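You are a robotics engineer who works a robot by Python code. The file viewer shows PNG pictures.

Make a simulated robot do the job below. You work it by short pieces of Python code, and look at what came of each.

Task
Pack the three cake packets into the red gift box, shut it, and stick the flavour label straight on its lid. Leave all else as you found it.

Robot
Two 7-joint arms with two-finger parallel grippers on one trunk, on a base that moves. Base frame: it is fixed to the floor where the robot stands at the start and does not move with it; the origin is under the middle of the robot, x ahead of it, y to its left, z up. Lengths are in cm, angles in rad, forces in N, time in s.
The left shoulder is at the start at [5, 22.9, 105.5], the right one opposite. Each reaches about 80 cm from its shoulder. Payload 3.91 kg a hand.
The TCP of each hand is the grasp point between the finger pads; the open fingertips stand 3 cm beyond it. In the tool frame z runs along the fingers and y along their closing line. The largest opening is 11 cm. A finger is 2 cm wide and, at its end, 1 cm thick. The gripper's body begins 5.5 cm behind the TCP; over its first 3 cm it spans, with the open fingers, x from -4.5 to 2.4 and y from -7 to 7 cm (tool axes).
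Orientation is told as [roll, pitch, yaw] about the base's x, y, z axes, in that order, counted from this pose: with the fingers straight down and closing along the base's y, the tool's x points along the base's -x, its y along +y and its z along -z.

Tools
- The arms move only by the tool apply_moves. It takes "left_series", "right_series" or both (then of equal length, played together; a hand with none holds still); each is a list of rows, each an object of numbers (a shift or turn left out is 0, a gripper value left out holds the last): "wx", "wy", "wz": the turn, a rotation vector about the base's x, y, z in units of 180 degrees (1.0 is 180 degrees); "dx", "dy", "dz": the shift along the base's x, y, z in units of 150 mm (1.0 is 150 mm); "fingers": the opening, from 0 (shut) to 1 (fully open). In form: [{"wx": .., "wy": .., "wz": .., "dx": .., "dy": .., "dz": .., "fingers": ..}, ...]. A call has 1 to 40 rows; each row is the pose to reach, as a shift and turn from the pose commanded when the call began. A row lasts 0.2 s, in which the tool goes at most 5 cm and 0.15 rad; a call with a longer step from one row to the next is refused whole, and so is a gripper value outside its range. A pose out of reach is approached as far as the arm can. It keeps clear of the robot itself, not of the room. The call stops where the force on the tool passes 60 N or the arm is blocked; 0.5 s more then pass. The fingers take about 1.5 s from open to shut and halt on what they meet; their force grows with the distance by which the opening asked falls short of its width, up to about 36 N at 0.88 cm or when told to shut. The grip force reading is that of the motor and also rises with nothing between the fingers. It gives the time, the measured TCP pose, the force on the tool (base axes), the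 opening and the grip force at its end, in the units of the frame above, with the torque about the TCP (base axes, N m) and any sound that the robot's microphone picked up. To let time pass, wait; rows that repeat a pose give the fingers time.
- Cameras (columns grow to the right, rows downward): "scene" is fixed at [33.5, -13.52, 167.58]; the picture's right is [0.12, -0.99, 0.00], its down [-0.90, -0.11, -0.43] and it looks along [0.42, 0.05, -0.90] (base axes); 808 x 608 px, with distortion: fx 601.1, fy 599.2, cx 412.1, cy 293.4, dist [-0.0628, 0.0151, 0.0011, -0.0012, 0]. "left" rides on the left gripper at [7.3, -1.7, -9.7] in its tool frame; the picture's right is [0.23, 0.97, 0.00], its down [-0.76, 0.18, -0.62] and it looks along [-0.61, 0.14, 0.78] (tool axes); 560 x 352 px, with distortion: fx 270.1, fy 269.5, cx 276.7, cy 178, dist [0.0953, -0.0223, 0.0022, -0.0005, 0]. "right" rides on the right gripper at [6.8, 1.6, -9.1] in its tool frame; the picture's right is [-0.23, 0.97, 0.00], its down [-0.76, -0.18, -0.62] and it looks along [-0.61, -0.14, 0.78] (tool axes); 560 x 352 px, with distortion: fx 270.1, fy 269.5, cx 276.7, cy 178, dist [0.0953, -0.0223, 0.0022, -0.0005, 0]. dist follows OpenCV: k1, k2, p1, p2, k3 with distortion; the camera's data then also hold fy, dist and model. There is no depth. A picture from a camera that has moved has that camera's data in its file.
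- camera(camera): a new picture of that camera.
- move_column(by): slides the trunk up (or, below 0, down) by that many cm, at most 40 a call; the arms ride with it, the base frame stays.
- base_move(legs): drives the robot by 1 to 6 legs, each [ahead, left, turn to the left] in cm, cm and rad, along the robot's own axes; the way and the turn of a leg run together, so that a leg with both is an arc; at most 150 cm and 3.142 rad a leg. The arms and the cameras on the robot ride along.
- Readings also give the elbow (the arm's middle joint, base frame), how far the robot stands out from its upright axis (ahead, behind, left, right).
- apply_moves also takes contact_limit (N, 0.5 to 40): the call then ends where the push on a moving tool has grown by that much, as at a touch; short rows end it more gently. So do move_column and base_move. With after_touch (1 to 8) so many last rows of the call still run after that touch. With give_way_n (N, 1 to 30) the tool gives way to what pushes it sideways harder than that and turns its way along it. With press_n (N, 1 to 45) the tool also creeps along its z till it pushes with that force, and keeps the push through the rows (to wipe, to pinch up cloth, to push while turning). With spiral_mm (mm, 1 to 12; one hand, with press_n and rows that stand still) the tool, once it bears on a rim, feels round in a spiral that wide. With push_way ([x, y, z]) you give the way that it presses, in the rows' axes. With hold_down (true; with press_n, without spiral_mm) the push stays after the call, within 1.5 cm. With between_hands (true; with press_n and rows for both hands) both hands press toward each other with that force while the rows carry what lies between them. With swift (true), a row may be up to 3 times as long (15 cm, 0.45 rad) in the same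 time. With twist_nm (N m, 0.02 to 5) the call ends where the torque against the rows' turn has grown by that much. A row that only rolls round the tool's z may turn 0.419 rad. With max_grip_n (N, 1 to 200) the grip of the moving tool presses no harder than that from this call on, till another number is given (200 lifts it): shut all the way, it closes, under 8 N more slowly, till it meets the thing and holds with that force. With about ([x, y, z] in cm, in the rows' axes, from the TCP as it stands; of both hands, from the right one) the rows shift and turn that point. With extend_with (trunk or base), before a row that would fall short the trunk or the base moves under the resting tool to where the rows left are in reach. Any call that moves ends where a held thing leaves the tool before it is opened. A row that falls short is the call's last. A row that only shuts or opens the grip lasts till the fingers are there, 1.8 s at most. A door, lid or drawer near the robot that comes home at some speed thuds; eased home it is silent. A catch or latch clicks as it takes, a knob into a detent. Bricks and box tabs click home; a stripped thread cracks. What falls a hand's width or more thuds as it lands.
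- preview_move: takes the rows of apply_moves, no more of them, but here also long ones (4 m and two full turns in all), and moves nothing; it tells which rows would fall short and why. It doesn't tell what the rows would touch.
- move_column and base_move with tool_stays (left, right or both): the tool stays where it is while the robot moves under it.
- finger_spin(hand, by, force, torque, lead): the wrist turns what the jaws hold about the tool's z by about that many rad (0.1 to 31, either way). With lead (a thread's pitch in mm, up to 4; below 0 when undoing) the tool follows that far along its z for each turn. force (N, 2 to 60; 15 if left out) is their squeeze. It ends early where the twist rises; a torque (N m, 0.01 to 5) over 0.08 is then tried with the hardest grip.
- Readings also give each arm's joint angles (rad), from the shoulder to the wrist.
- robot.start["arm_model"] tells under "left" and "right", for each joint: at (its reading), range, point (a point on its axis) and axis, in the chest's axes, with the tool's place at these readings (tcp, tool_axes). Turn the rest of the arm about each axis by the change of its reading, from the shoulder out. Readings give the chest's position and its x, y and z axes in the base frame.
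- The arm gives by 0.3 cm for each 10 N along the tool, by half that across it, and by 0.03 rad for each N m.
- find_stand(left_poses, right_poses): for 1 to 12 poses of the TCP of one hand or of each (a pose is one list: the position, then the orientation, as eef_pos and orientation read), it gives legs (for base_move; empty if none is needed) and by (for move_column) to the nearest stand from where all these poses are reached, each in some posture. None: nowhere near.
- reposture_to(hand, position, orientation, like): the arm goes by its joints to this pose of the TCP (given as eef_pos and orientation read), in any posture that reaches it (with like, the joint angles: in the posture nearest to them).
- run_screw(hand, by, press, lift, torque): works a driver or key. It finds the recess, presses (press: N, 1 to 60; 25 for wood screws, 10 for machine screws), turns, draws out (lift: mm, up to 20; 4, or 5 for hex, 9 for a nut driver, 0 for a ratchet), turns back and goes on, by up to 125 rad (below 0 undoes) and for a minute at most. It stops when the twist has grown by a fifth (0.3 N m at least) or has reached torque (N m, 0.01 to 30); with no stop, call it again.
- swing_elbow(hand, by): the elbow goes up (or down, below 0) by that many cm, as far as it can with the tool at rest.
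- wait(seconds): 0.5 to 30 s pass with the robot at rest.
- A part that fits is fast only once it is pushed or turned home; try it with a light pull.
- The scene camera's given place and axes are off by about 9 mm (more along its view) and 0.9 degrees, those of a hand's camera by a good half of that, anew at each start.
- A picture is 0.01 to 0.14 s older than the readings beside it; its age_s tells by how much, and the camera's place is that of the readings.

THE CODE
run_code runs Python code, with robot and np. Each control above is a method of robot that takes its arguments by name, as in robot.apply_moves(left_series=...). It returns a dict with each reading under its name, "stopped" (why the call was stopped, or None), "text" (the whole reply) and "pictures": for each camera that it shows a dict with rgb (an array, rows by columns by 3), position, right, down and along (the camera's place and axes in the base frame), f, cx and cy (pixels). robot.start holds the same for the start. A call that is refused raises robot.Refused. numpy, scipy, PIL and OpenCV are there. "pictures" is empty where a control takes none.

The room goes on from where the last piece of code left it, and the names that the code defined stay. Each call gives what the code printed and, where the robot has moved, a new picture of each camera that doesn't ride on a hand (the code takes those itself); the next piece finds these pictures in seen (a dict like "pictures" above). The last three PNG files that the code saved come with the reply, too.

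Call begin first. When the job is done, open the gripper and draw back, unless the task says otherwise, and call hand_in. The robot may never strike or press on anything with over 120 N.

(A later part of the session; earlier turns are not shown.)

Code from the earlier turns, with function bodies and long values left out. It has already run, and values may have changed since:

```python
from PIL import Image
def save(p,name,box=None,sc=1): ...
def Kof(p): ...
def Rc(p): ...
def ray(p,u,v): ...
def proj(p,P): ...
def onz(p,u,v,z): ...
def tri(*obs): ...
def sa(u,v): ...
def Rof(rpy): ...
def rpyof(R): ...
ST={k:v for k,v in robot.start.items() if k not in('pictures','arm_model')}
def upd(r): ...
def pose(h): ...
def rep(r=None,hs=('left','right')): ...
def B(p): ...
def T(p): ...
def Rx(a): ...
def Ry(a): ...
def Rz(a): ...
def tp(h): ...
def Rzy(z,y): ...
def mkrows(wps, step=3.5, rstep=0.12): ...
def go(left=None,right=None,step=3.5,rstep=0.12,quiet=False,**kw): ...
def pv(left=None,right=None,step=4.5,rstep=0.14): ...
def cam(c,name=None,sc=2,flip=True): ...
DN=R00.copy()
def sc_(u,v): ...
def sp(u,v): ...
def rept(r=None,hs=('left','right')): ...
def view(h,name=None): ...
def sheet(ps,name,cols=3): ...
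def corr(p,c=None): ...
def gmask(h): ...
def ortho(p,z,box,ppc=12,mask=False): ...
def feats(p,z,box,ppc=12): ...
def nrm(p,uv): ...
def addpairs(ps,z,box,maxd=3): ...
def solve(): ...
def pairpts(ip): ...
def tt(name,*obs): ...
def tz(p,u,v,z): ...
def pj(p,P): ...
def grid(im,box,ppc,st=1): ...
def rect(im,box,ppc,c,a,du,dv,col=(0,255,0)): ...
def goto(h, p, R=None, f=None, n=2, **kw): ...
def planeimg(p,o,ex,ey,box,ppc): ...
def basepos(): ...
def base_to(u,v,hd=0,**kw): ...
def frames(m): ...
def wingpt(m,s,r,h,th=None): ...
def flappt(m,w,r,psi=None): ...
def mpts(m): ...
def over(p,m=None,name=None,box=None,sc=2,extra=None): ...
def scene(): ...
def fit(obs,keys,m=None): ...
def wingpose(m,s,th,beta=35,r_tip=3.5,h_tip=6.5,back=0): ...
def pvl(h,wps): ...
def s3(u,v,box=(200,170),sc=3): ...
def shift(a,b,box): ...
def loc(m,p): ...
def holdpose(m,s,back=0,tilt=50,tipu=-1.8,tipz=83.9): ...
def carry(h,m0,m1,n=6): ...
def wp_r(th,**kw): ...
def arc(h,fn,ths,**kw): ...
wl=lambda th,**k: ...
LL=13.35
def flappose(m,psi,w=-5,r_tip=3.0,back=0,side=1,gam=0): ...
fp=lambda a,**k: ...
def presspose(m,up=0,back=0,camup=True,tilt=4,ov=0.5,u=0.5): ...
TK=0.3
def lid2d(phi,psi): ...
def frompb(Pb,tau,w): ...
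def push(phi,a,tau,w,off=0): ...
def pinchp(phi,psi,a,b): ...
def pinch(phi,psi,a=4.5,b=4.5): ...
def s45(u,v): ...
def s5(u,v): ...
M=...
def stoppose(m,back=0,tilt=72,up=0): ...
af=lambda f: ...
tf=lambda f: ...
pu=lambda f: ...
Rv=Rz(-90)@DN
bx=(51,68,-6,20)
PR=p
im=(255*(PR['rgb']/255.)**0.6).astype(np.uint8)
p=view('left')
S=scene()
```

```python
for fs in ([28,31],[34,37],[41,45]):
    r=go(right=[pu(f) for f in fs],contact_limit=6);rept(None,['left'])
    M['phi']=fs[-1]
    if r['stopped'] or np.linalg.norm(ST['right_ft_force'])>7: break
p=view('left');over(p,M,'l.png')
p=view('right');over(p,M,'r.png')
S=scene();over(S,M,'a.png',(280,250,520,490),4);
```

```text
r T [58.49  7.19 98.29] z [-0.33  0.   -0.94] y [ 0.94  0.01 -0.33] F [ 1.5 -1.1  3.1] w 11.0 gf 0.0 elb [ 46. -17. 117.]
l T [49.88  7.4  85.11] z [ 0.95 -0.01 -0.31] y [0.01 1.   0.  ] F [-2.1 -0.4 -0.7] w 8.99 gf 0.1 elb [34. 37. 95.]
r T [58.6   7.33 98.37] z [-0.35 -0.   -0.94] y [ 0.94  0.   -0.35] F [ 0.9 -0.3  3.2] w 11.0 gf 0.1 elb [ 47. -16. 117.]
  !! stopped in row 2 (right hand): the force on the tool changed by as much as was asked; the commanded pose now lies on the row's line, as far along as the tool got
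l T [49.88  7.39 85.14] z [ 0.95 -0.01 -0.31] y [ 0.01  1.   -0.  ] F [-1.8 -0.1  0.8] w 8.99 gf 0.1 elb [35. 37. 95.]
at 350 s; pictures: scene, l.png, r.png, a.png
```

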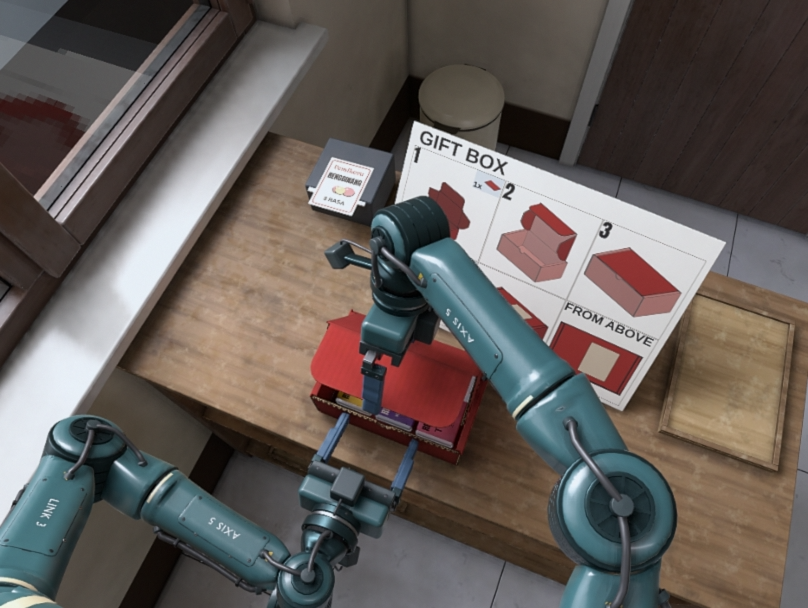

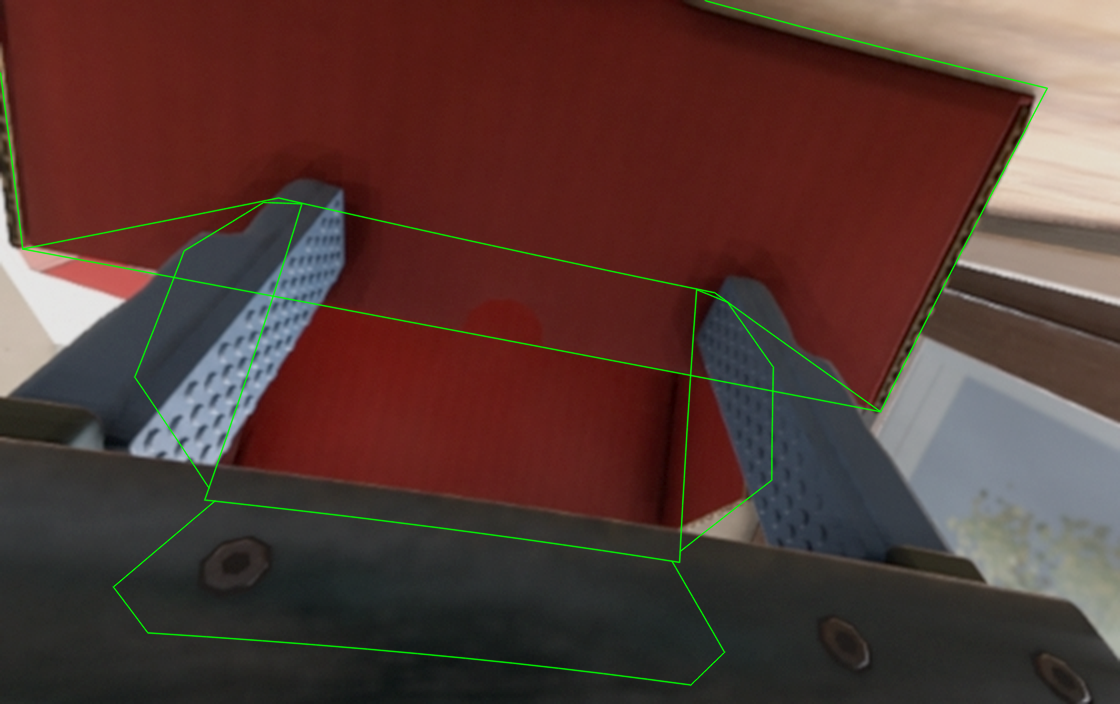

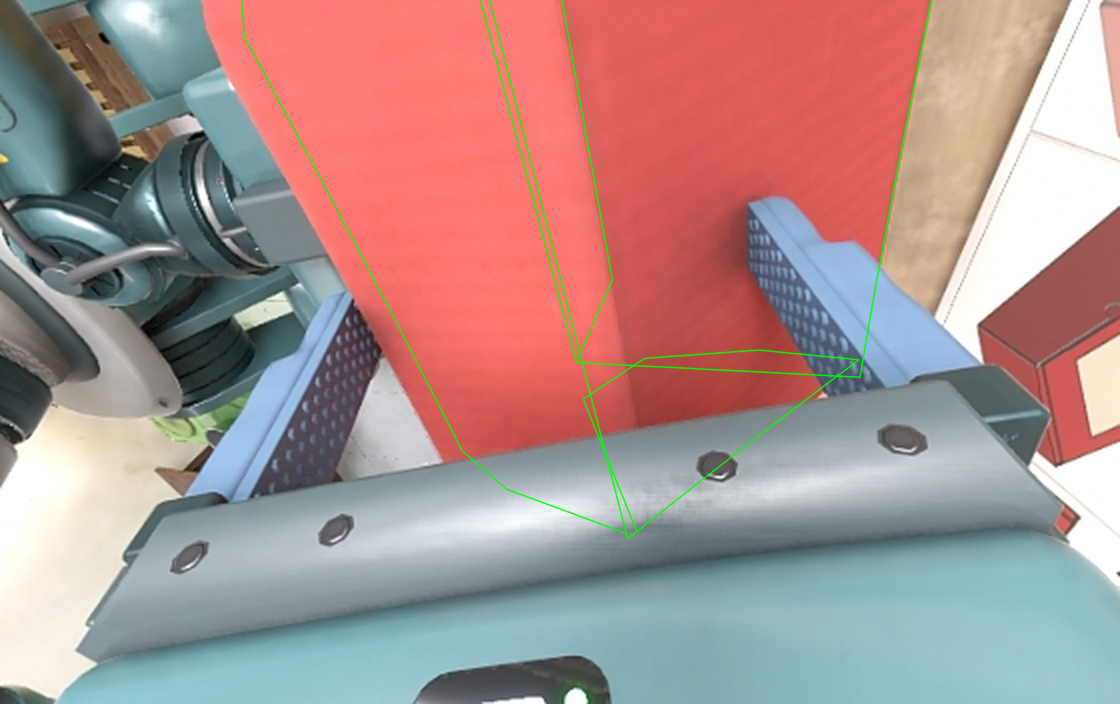

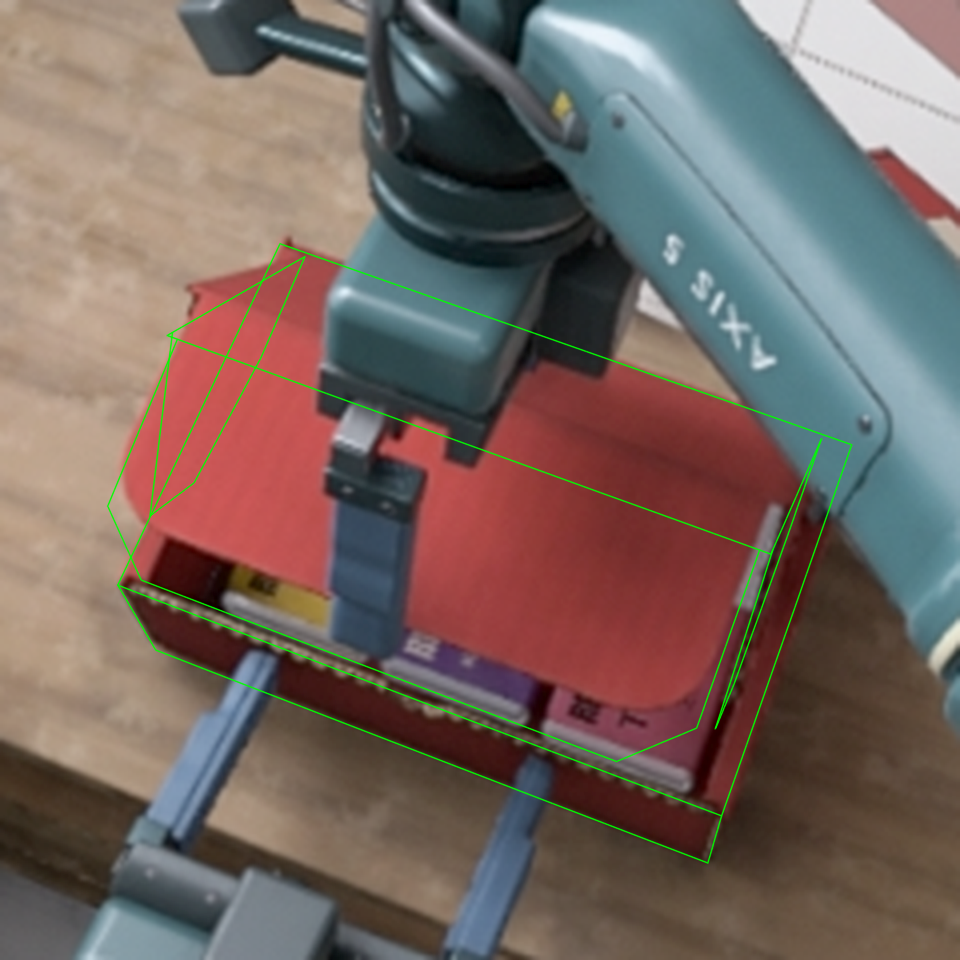

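```python
Ss=[scene() for i in range(4)]
av=np.mean([q['rgb'].astype(float) for q in Ss],0)
im=np.clip(255*(av/255.*1.6)**0.7,0,255).astype(np.uint8)
save(im,'a.png',(435,345,505,470),9)
r=upd(robot.wait(seconds=2));print(r['text'][:600])
```

```text
t: 352.2
left_eef_pos: [50.19, -4.83, 85.14]
left_orientation: [0.001, -1.256, -0.25]
left_ft_force: [-0.8, -0.4, 0.8]
left_mean force: [-1.34, -0.3, 0.69]
left_torque: [-0.01, -0.01, 0.0]
left_grip_width: 8.99
left_finger_force: 0.1
left_joint angles: [0.759, 0.522, -1.759, 2.117, -0.59, -1.662, 1.693]
left_elbow: [42.26, 27.8, 95.35]
right_eef_pos: [58.64, -6.95, 98.38]
right_orientation: [-0.364, -0.004, -1.816]
right_ft_force: [1.4, 0.4, 2.7]
right_mean force: [2.19, 0.0, 3.06]
right_torque: [-0.02, -0.31, 0.06]
right_grip_width: 11.0
right_finger_force: 0.6
right_joint angles: [1.616, -0.
at 352 s; pictures: scene, a.png
```

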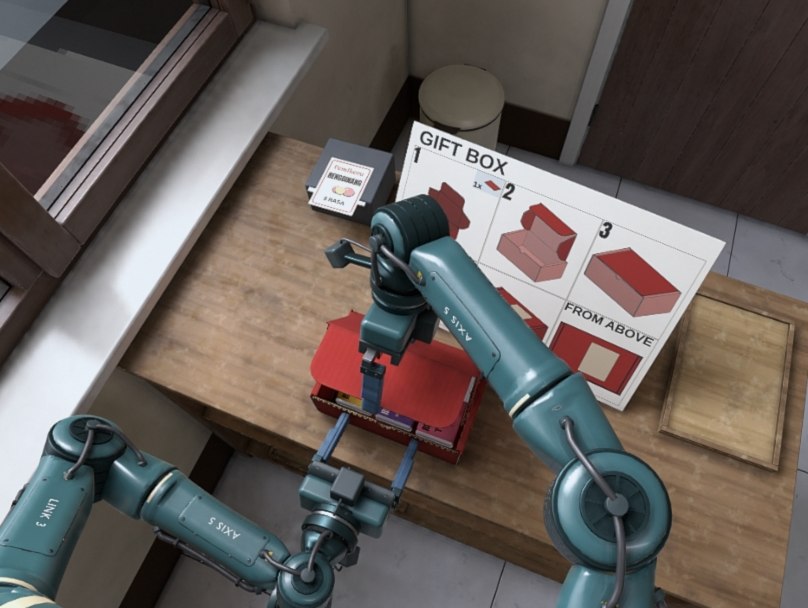

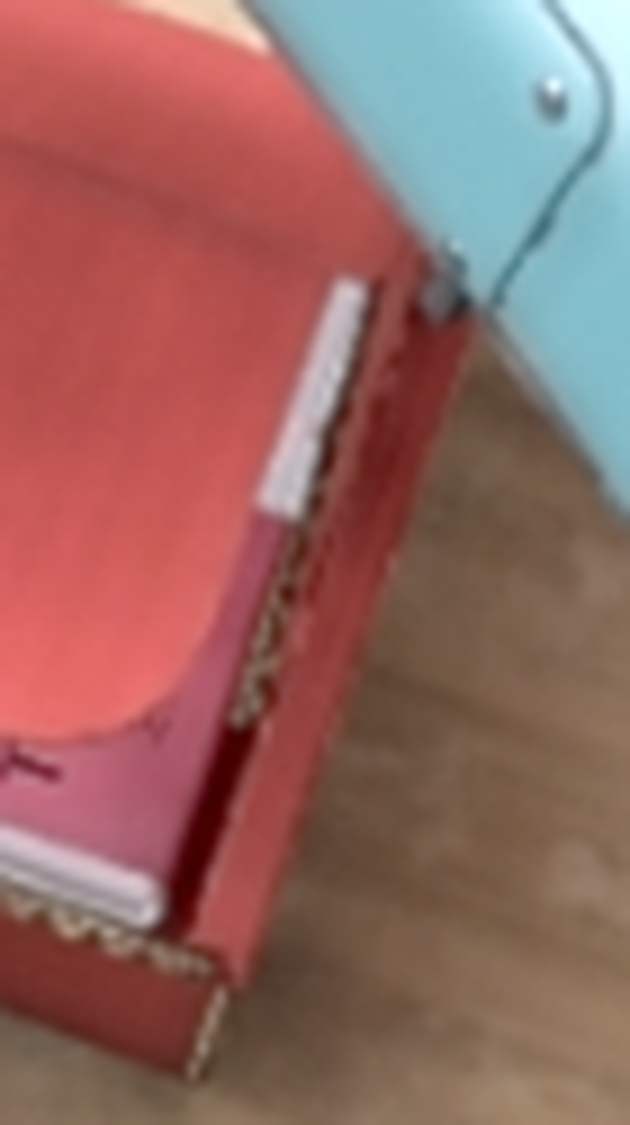

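```python
def meanF(h,s=1.5):
    r=upd(robot.wait(seconds=s)); return T(r[h+'_mean force'])
def backtip():
    p_,R_=tp('right');q=p_+3*R_[:,2]+R_[:,1]*ST['right_grip_width']/2-frames(M)[2]
    q=Rz(-M['yaw'])@q;rho=np.hypot(q[0],q[2]);return np.degrees(np.arctan2(-q[0],q[2])+np.arcsin(TK/rho)),LL-rho
f0,a0=backtip();print(f0,a0)
r=go(right=[push(f0,a0,t,11) for t in (-24,-27,-30)],contact_limit=8)
def probe():
    F=meanF('right');f,a=backtip();n=np.array([np.cos(np.radians(f)),0,np.sin(np.radians(f))]);d=np.array([-n[2],0,n[0]])
    print('phi %.1f a %.2f Fn %.2f Ft %.2f M %.3f'%(f,a,F@n,F@d,F@n*(LL-a)/100),'tq',ST['right_torque'],'left',T(ST['left_mean force']));return F@n
probe()
for df in (1.5,3,4.5,6):
    r=go(right=[push(f0+df,a0,-30,11)],quiet=True,contact_limit=6)
    if probe()>7 or r['stopped']: break
M['phi']=backtip()[0]
p=view('right');over(p,M,'r.png')
S=scene();over(S,M,'a.png',(280,250,520,490),4);
```

```text
31.30449576623554 5.020054043664475
r T [59.79  7.22 99.34] z [-0.48  0.01 -0.88] y [ 0.88 -0.   -0.48] F [5.6 1.6 7.2] w 11.01 gf 0.3 elb [ 45. -11. 116.]
phi 26.6 a 4.86 Fn 8.68 Ft 3.88 M 0.738 tq [-0.2, -1.19, 0.09] left [-3.59 -0.63  0.35]
r T [59.81  7.27 99.37] z [-0.46  0.01 -0.89] y [ 0.89 -0.   -0.46] F [3.  1.3 3.3] w 11.0 gf 0.4 elb [ 45. -12. 116.]
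  !! stopped in row 1 (right hand): the force on the tool changed by as much as was asked; the commanded pose now lies on the row's line, as far along as the tool got
phi 25.7 a 4.80 Fn 2.91 Ft 2.44 M 0.249 tq [-0.08, -0.37, 0.01] left [-1.76 -0.16 -0.7 ]
at 357 s; pictures: scene, r.png, a.png
```

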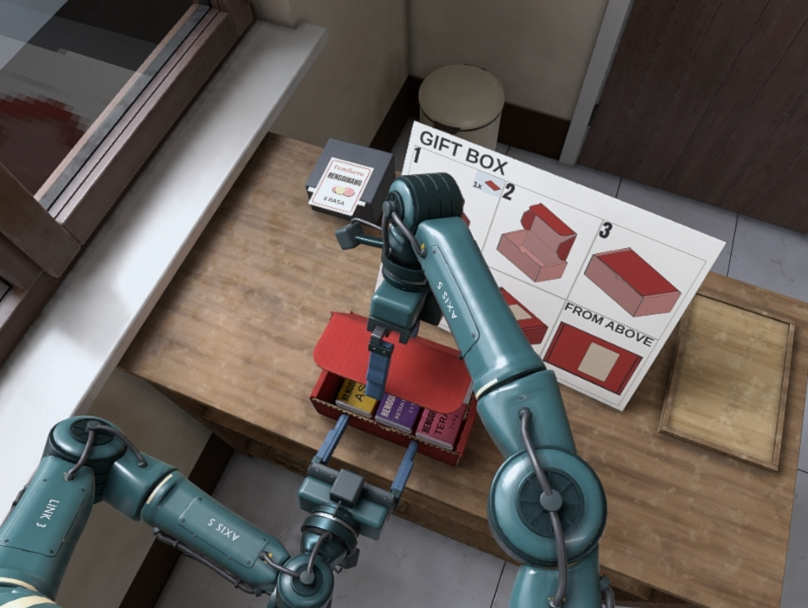

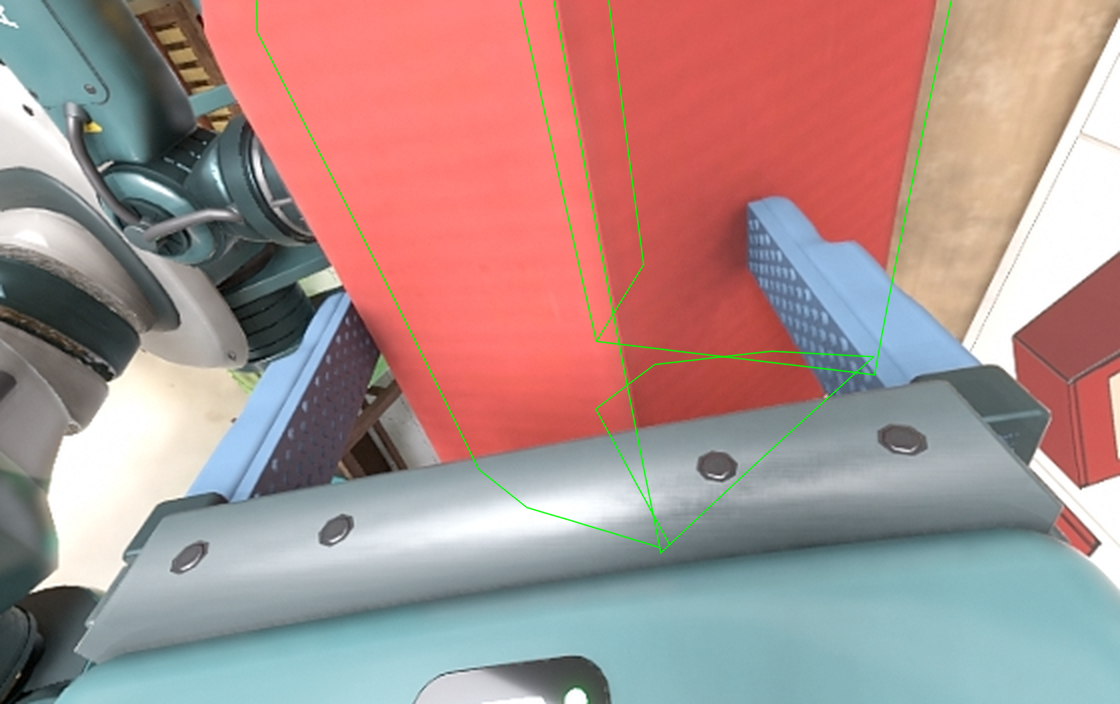

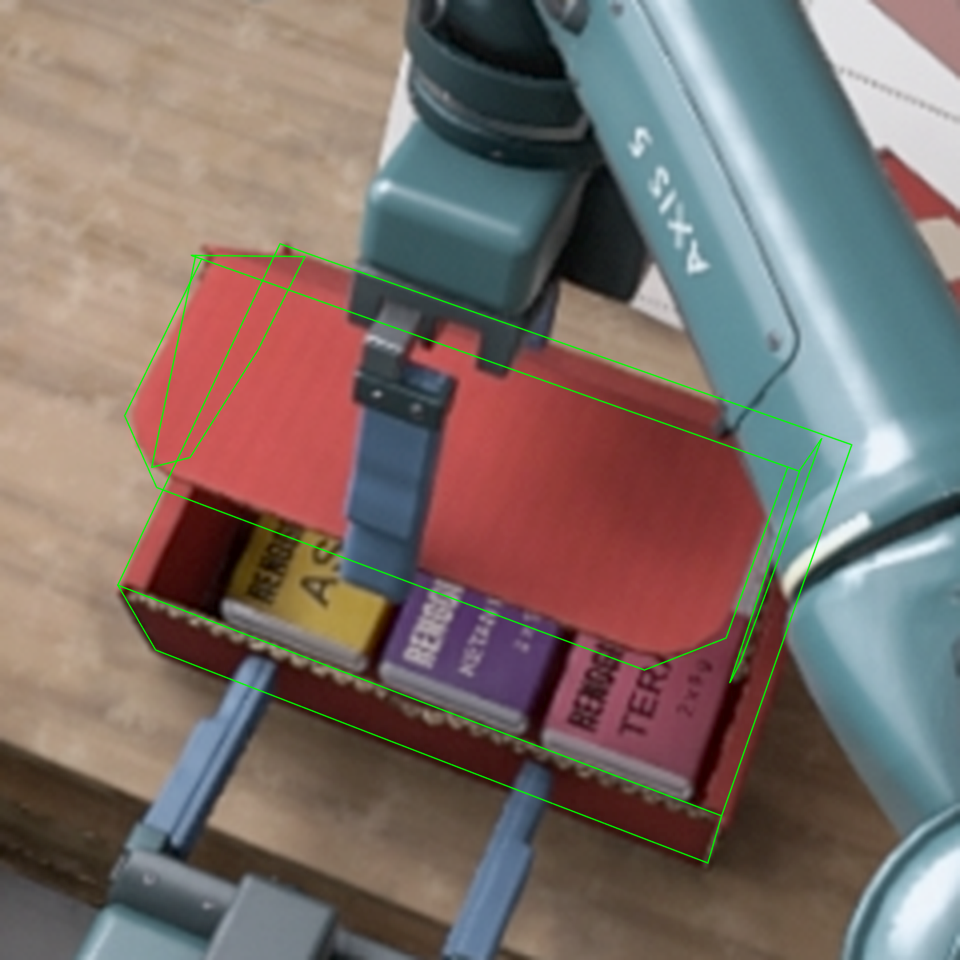

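```python
for f,a,t in [(27,4.8,-22),(27,4.7,-17),(24,4.2,-13)]:
    r=go(right=[push(f,a,t,11)],rstep=0.04,contact_limit=8,quiet=True);probe()
r=go(right=[push(18,3.6,-10,11),push(12,3,-7,11),push(7,2.8,-5,11,off=0.3)],step=1,contact_limit=6)
S=scene();over(S,dict(M,phi=9,psi=58),'a.png',(280,250,520,490),4)
p=view('right');over(p,dict(M,phi=9,psi=58),'r.png');
```

```text
phi 28.2 a 4.93 Fn 1.41 Ft -0.36 M 0.119 tq [-0.03, -0.04, -0.01] left [-1.14 -0.26  0.67]
phi 27.2 a 4.43 Fn 1.35 Ft -0.20 M 0.121 tq [0.02, -0.03, -0.01] left [-1.28  0.37  0.14]
phi 23.9 a 4.36 Fn 0.66 Ft -0.06 M 0.059 tq [0.01, -0.02, 0.03] left [-0.92  0.06  0.  ]
r T [ 60.66   7.4  100.35] z [-0.09 -0.   -1.  ] y [ 1.   -0.   -0.09] F [ 0.2  0.1 -0.1] w 11.0 gf 0.0 elb [ 47. -18. 120.]
at 366 s; pictures: scene, a.png, r.png
```

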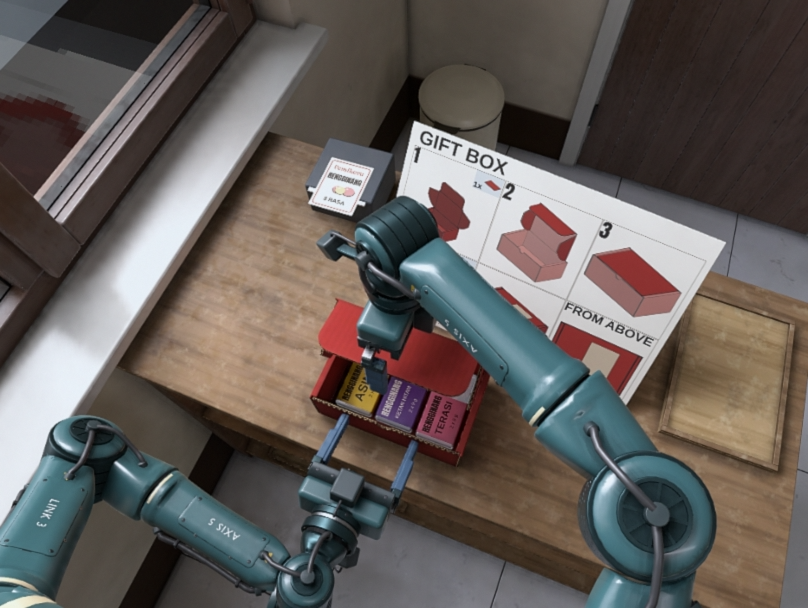

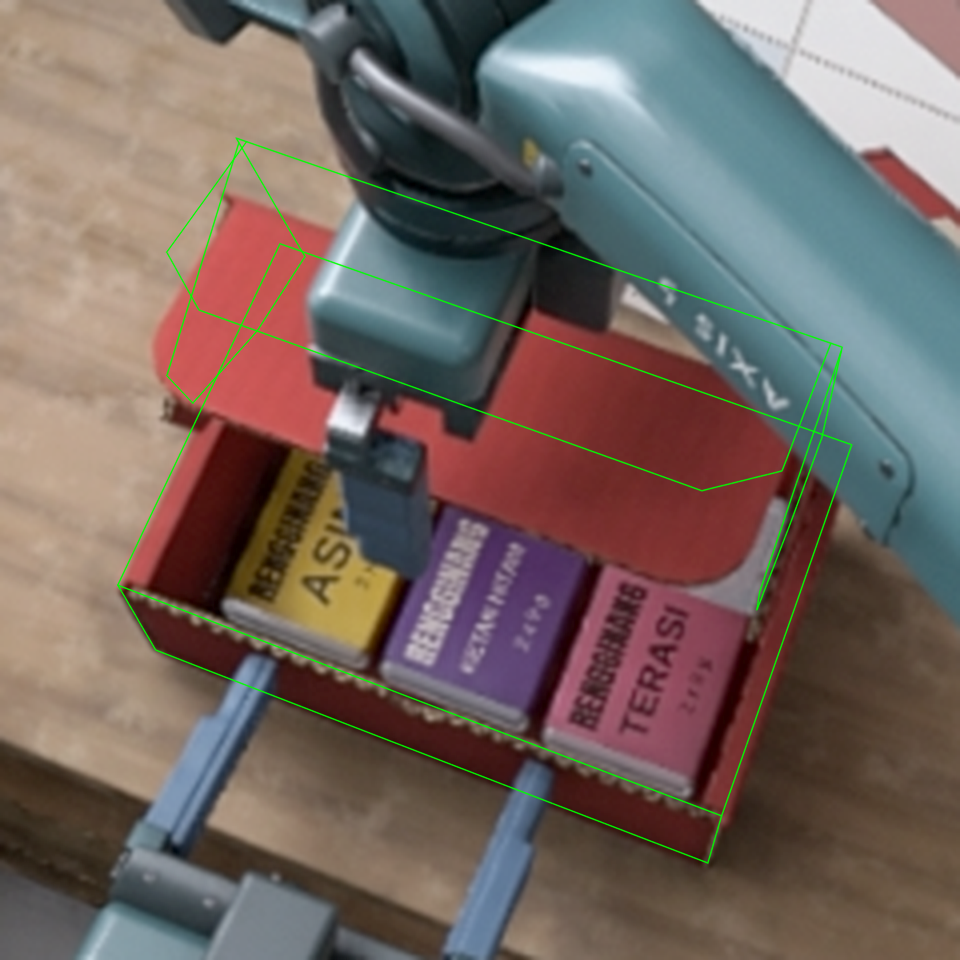

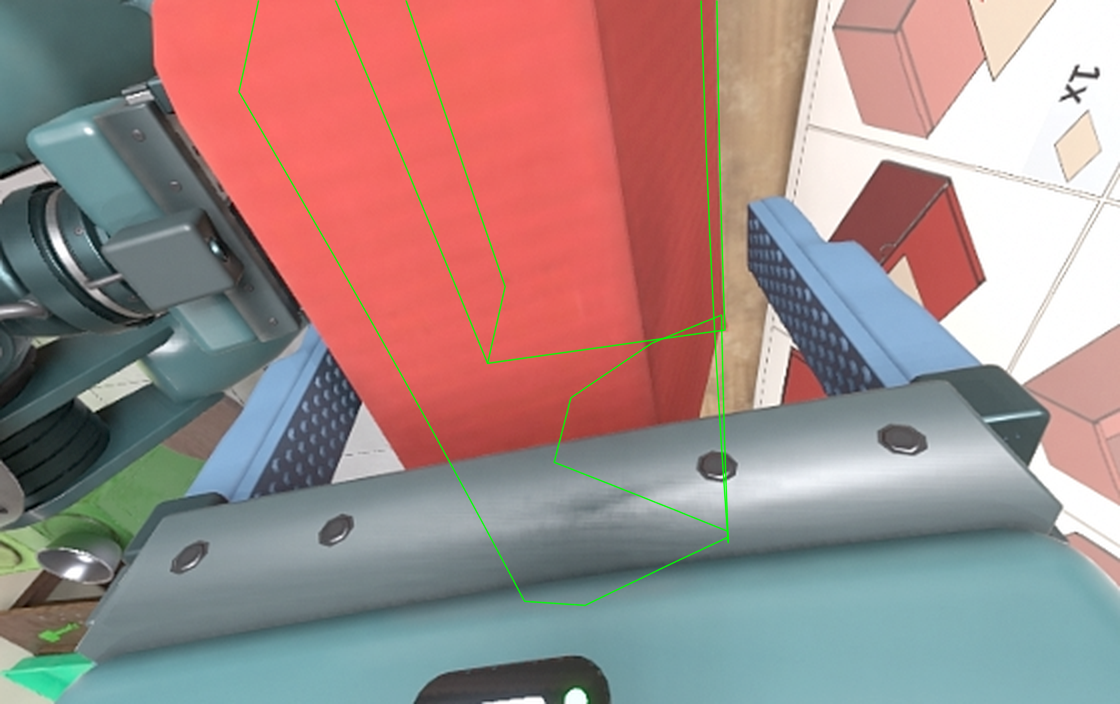

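```python
pr,Rr=tp('right')
go(right=[(pr+[-0.8,0,0],Rr),(pr+[-0.5,0,7],Rr)],step=1.5,contact_limit=4)
go(right=[(None,None,6.5)],quiet=True)
PR=view('right');over(PR,dict(M,phi=17,psi=58),'r.png')
PL=view('left');over(PL,dict(M,phi=17,psi=58),'l.png')
S=scene();over(S,dict(M,phi=17,psi=58),'a.png',(280,250,520,490),4);
```

```text
r T [ 60.24   7.25 107.43] z [-0.09 -0.   -1.  ] y [ 1.   -0.   -0.09] F [0.1 0.  0.2] w 11.0 gf 0.0 elb [ 46. -18. 123.]
at 371 s; pictures: scene, r.png, l.png, a.png
```

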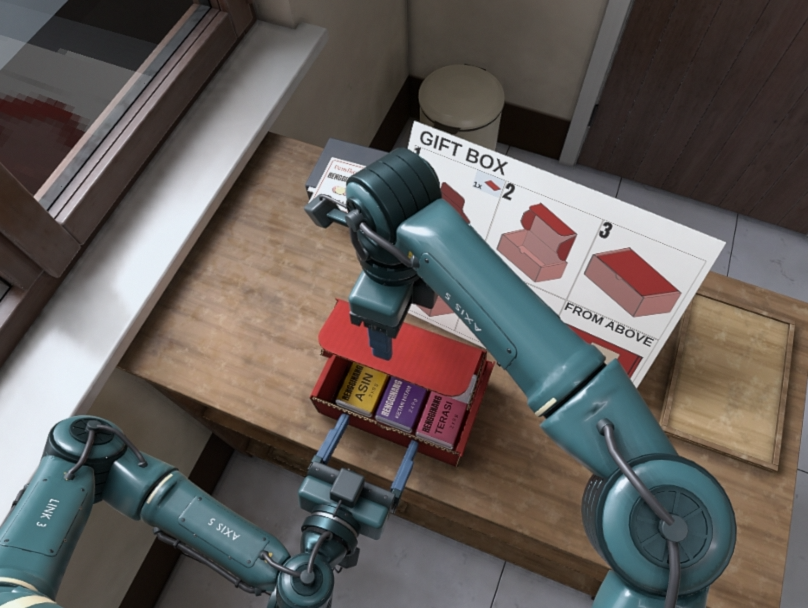

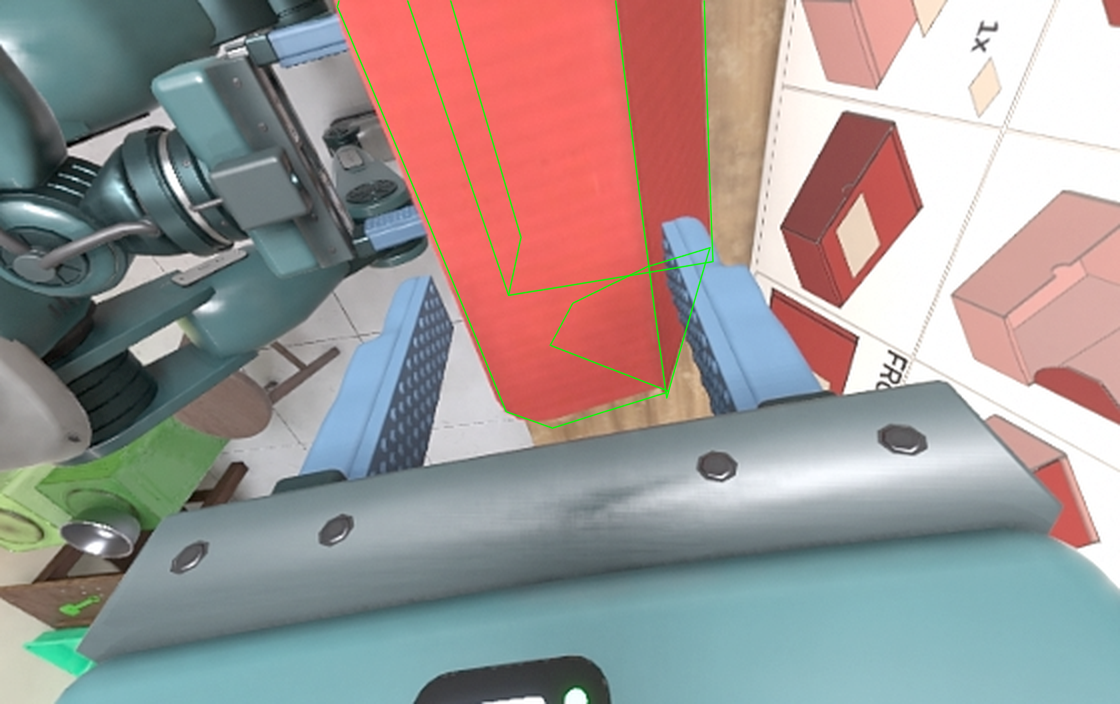

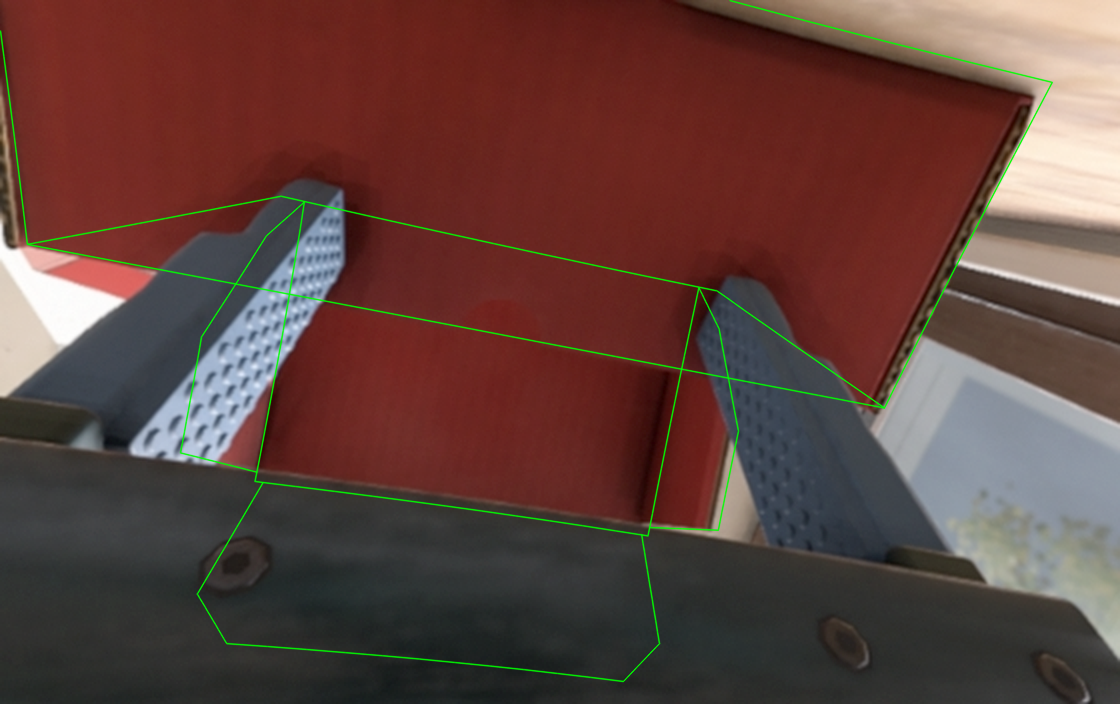

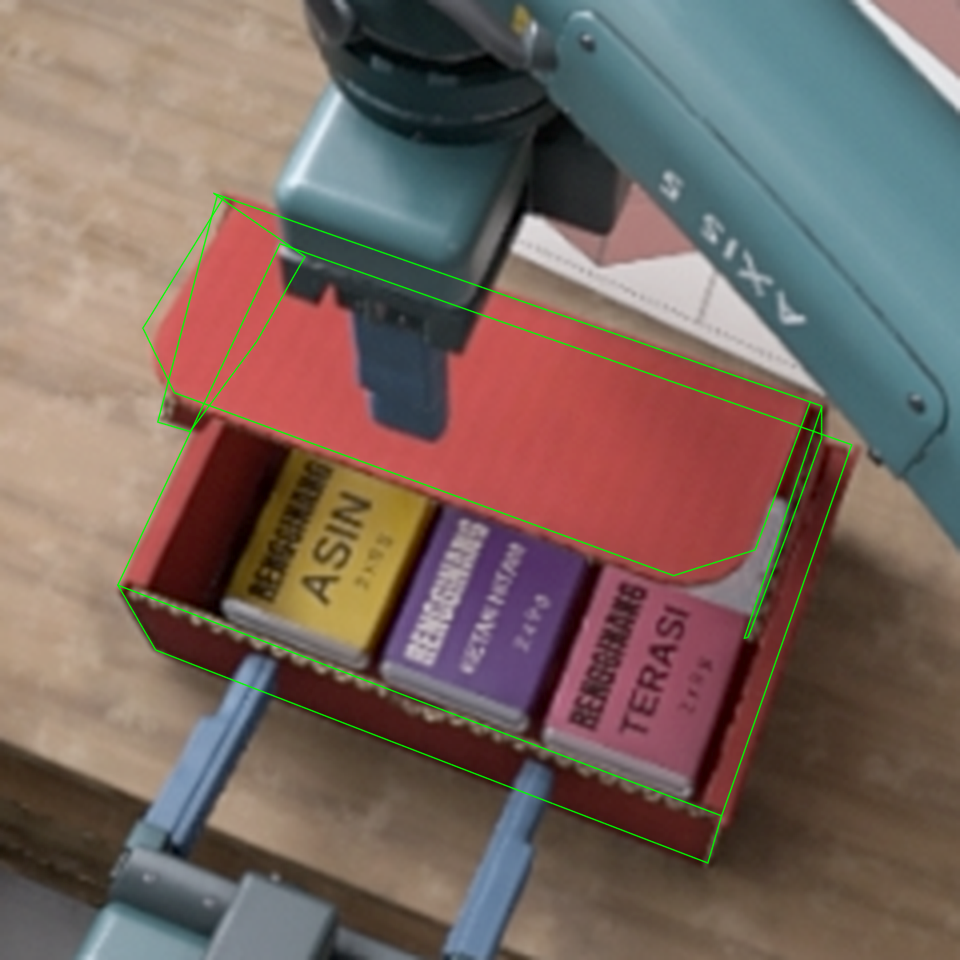

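```python
M.update(u=59.92,v=6.85,phi=17,psi=59);FL_=7.3
W=6.5;BB=4.5
def pin2(phi,psi,w=W,b=BB,tau=None,up=0):
    C,d,n,ef,nf=lid2d(phi,psi);Pf=C+b*ef-(TK+up)*nf
    if tau is None:
        q=C-TK*n-Pf;qa=q@d;h2=q@q-qa*qa;a=qa+np.sqrt(w*w-h2);e=C-TK*n-a*d-Pf;tau=np.degrees(np.arctan2(e[1],e[0]))
    else: a=np.nan
    t=np.radians(tau);P=frompb(Pf+w*np.array([np.cos(t),np.sin(t)]),tau,w)
    pin2.info=(round(tau,1),round(a,2));return P[:2]
for x in [(24,88),(28,102),(32,115),(45,115),(58,115),(64,114)]: pin2(*x);print(x,pin2.info)
pin2(24,88);t0=pin2.info[0]
seq1=[pin2(17,59,tau=t0,up=0.3)]+[pin2(17+7*k/5,59+29*k/5,tau=t0) for k in range(1,6)]
seq2=[pin2(24+8*k/5,88+27*k/5) for k in range(1,6)]
r=pvl('right',[pin2(17,59,tau=t0,up=2.5)]+seq1+seq2+[pin2(f,115) for f in range(35,66,5)])
if 'every row' in r['text']:
    go(right=[pin2(17,59,tau=t0,up=2)],step=2)
    go(right=seq1,contact_limit=6);rept(None,['left'])
    M.update(phi=24,psi=88)
    PR=view('right');over(PR,M,'r.png')
    S=scene();over(S,M,'a.png',(280,250,520,490),4);
```

```text
(24, 88) (np.float64(-18.6), np.float64(3.94))
(28, 102) (np.float64(-14.9), np.float64(5.06))
(32, 115) (np.float64(-14.1), np.float64(6.32))
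(45, 115) (np.float64(-1.1), np.float64(6.32))
(58, 115) (np.float64(11.9), np.float64(6.32))
(64, 114) (np.float64(18.2), np.float64(6.21))
every row is in reach
r T [ 63.14   7.11 104.1 ] z [-0.32  0.   -0.95] y [ 0.95  0.   -0.32] F [-0.1  0.3 -0.6] w 6.46 gf 0.1 elb [ 44.  -8. 119.]
r T [60.81  7.25 99.09] z [-0.32 -0.   -0.95] y [ 0.95 -0.   -0.32] F [-0.5  0.9  2.4] w 6.51 gf 0.8 elb [ 46. -15. 117.]
l T [49.68  7.46 85.03] z [ 0.95 -0.   -0.31] y [0.01 1.   0.  ] F [-0.1 -0.   0.1] w 9.04 gf 0.1 elb [34. 37. 95.]
at 374 s; pictures: scene, r.png, a.png
```

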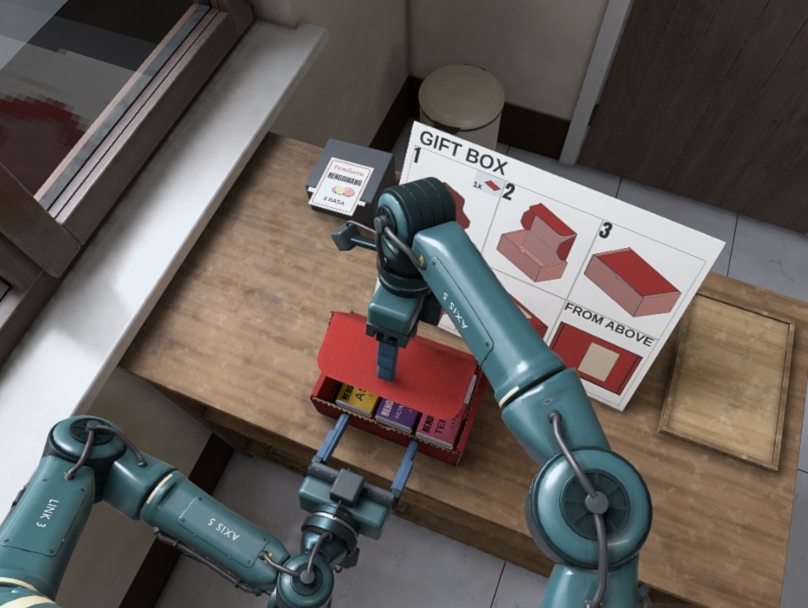

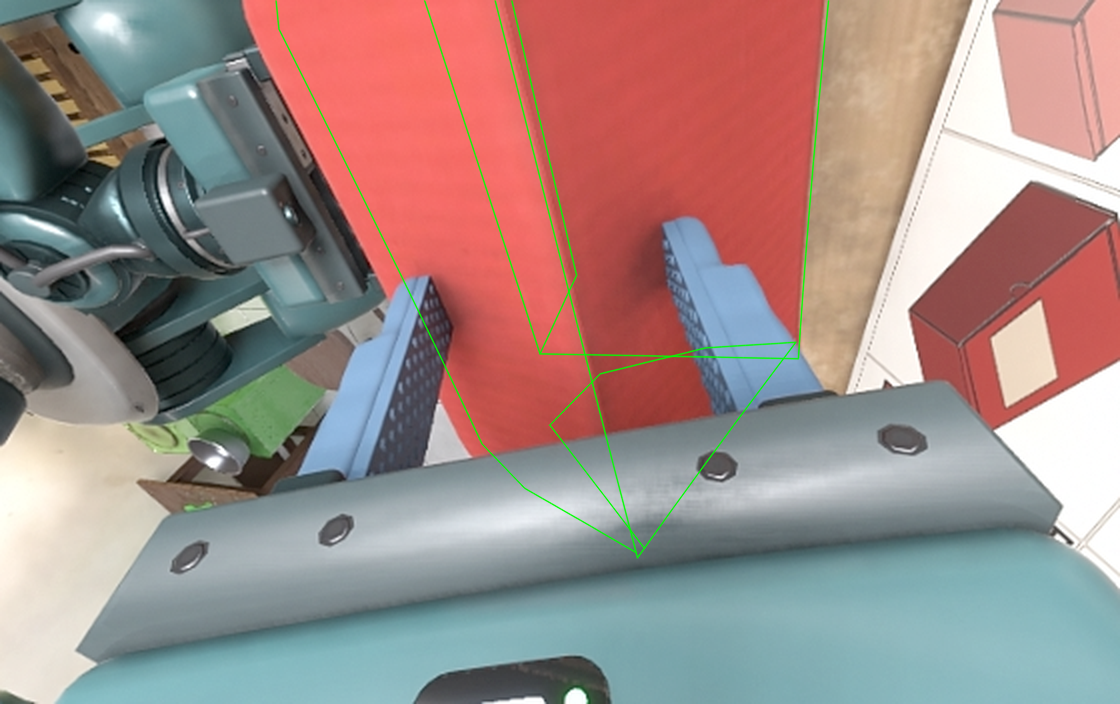

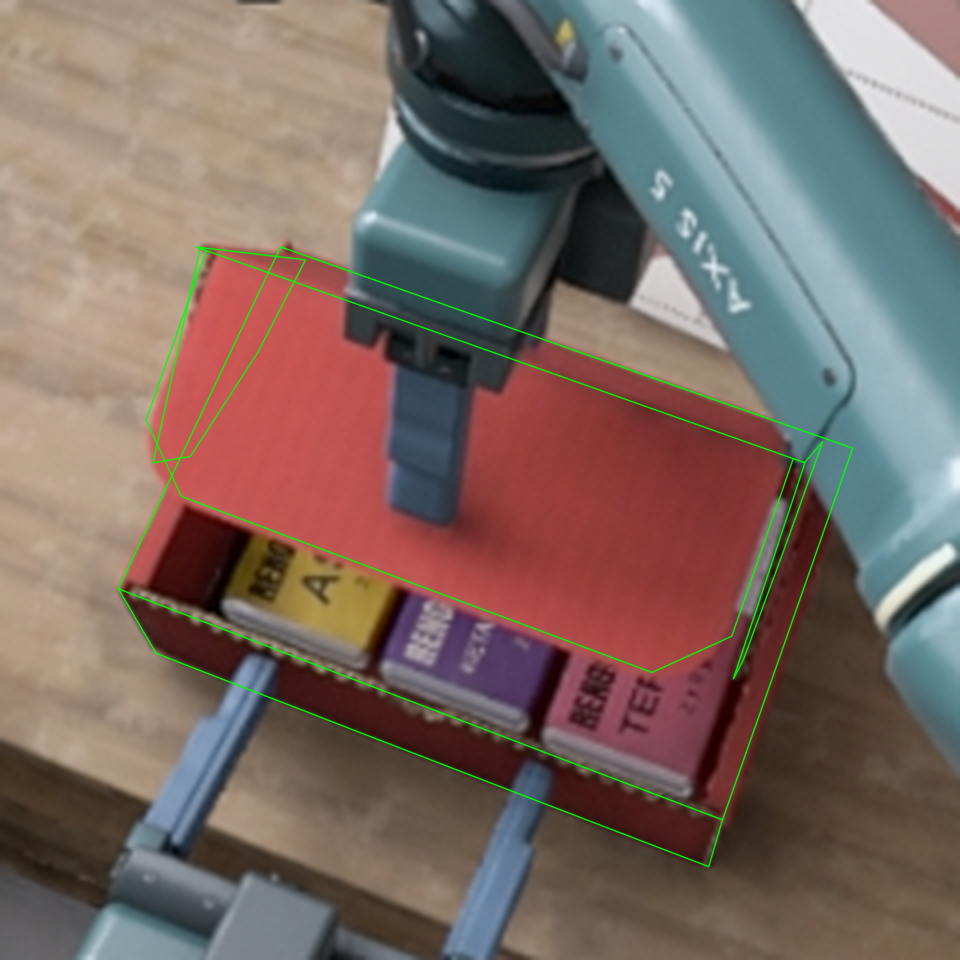

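```python
for k,wp in enumerate(seq2):
    r=go(right=[wp],contact_limit=6)
    M.update(phi=24+8*(k+1)/5,psi=88+27*(k+1)/5)
    if r['stopped'] or np.linalg.norm(ST['right_ft_force'])>8: break
probe()
PR=view('right');over(PR,M,'r.png')
PL=view('left');over(PL,M,'l.png')
S=scene();over(S,M,'a.png',(280,250,520,490),4);
```

```text
r T [60.76  7.08 98.5 ] z [-0.29  0.   -0.96] y [ 0.96 -0.   -0.29] F [-2.5 -0.4  2.1] w 6.51 gf 1.2 elb [ 46. -16. 117.]
r T [60.56  7.27 97.96] z [-0.26 -0.   -0.96] y [ 0.96 -0.   -0.26] F [-1.1 -0.9  3. ] w 6.52 gf 1.0 elb [ 46. -16. 117.]
r T [60.58  7.02 97.28] z [-0.25  0.   -0.97] y [ 0.97  0.   -0.25] F [-1.6 -0.4  3.4] w 6.52 gf 1.0 elb [ 47. -16. 116.]
r T [60.66  7.19 96.64] z [-0.24 -0.   -0.97] y [ 0.97  0.   -0.24] F [-1.2 -0.1  3.2] w 6.52 gf 1.3 elb [ 47. -16. 116.]
r T [60.77  7.2  96.27] z [-0.24 -0.   -0.97] y [ 0.97  0.   -0.24] F [-1.7 -0.7  2.7] w 6.52 gf 1.5 elb [ 47. -16. 116.]
phi 31.3 a 6.29 Fn 0.17 Ft 3.93 M 0.012 tq [0.01, 0.19, 0.01] left [ 0.02 -0.04  0.  ]
at 379 s; pictures: scene, r.png, l.png, a.png
```

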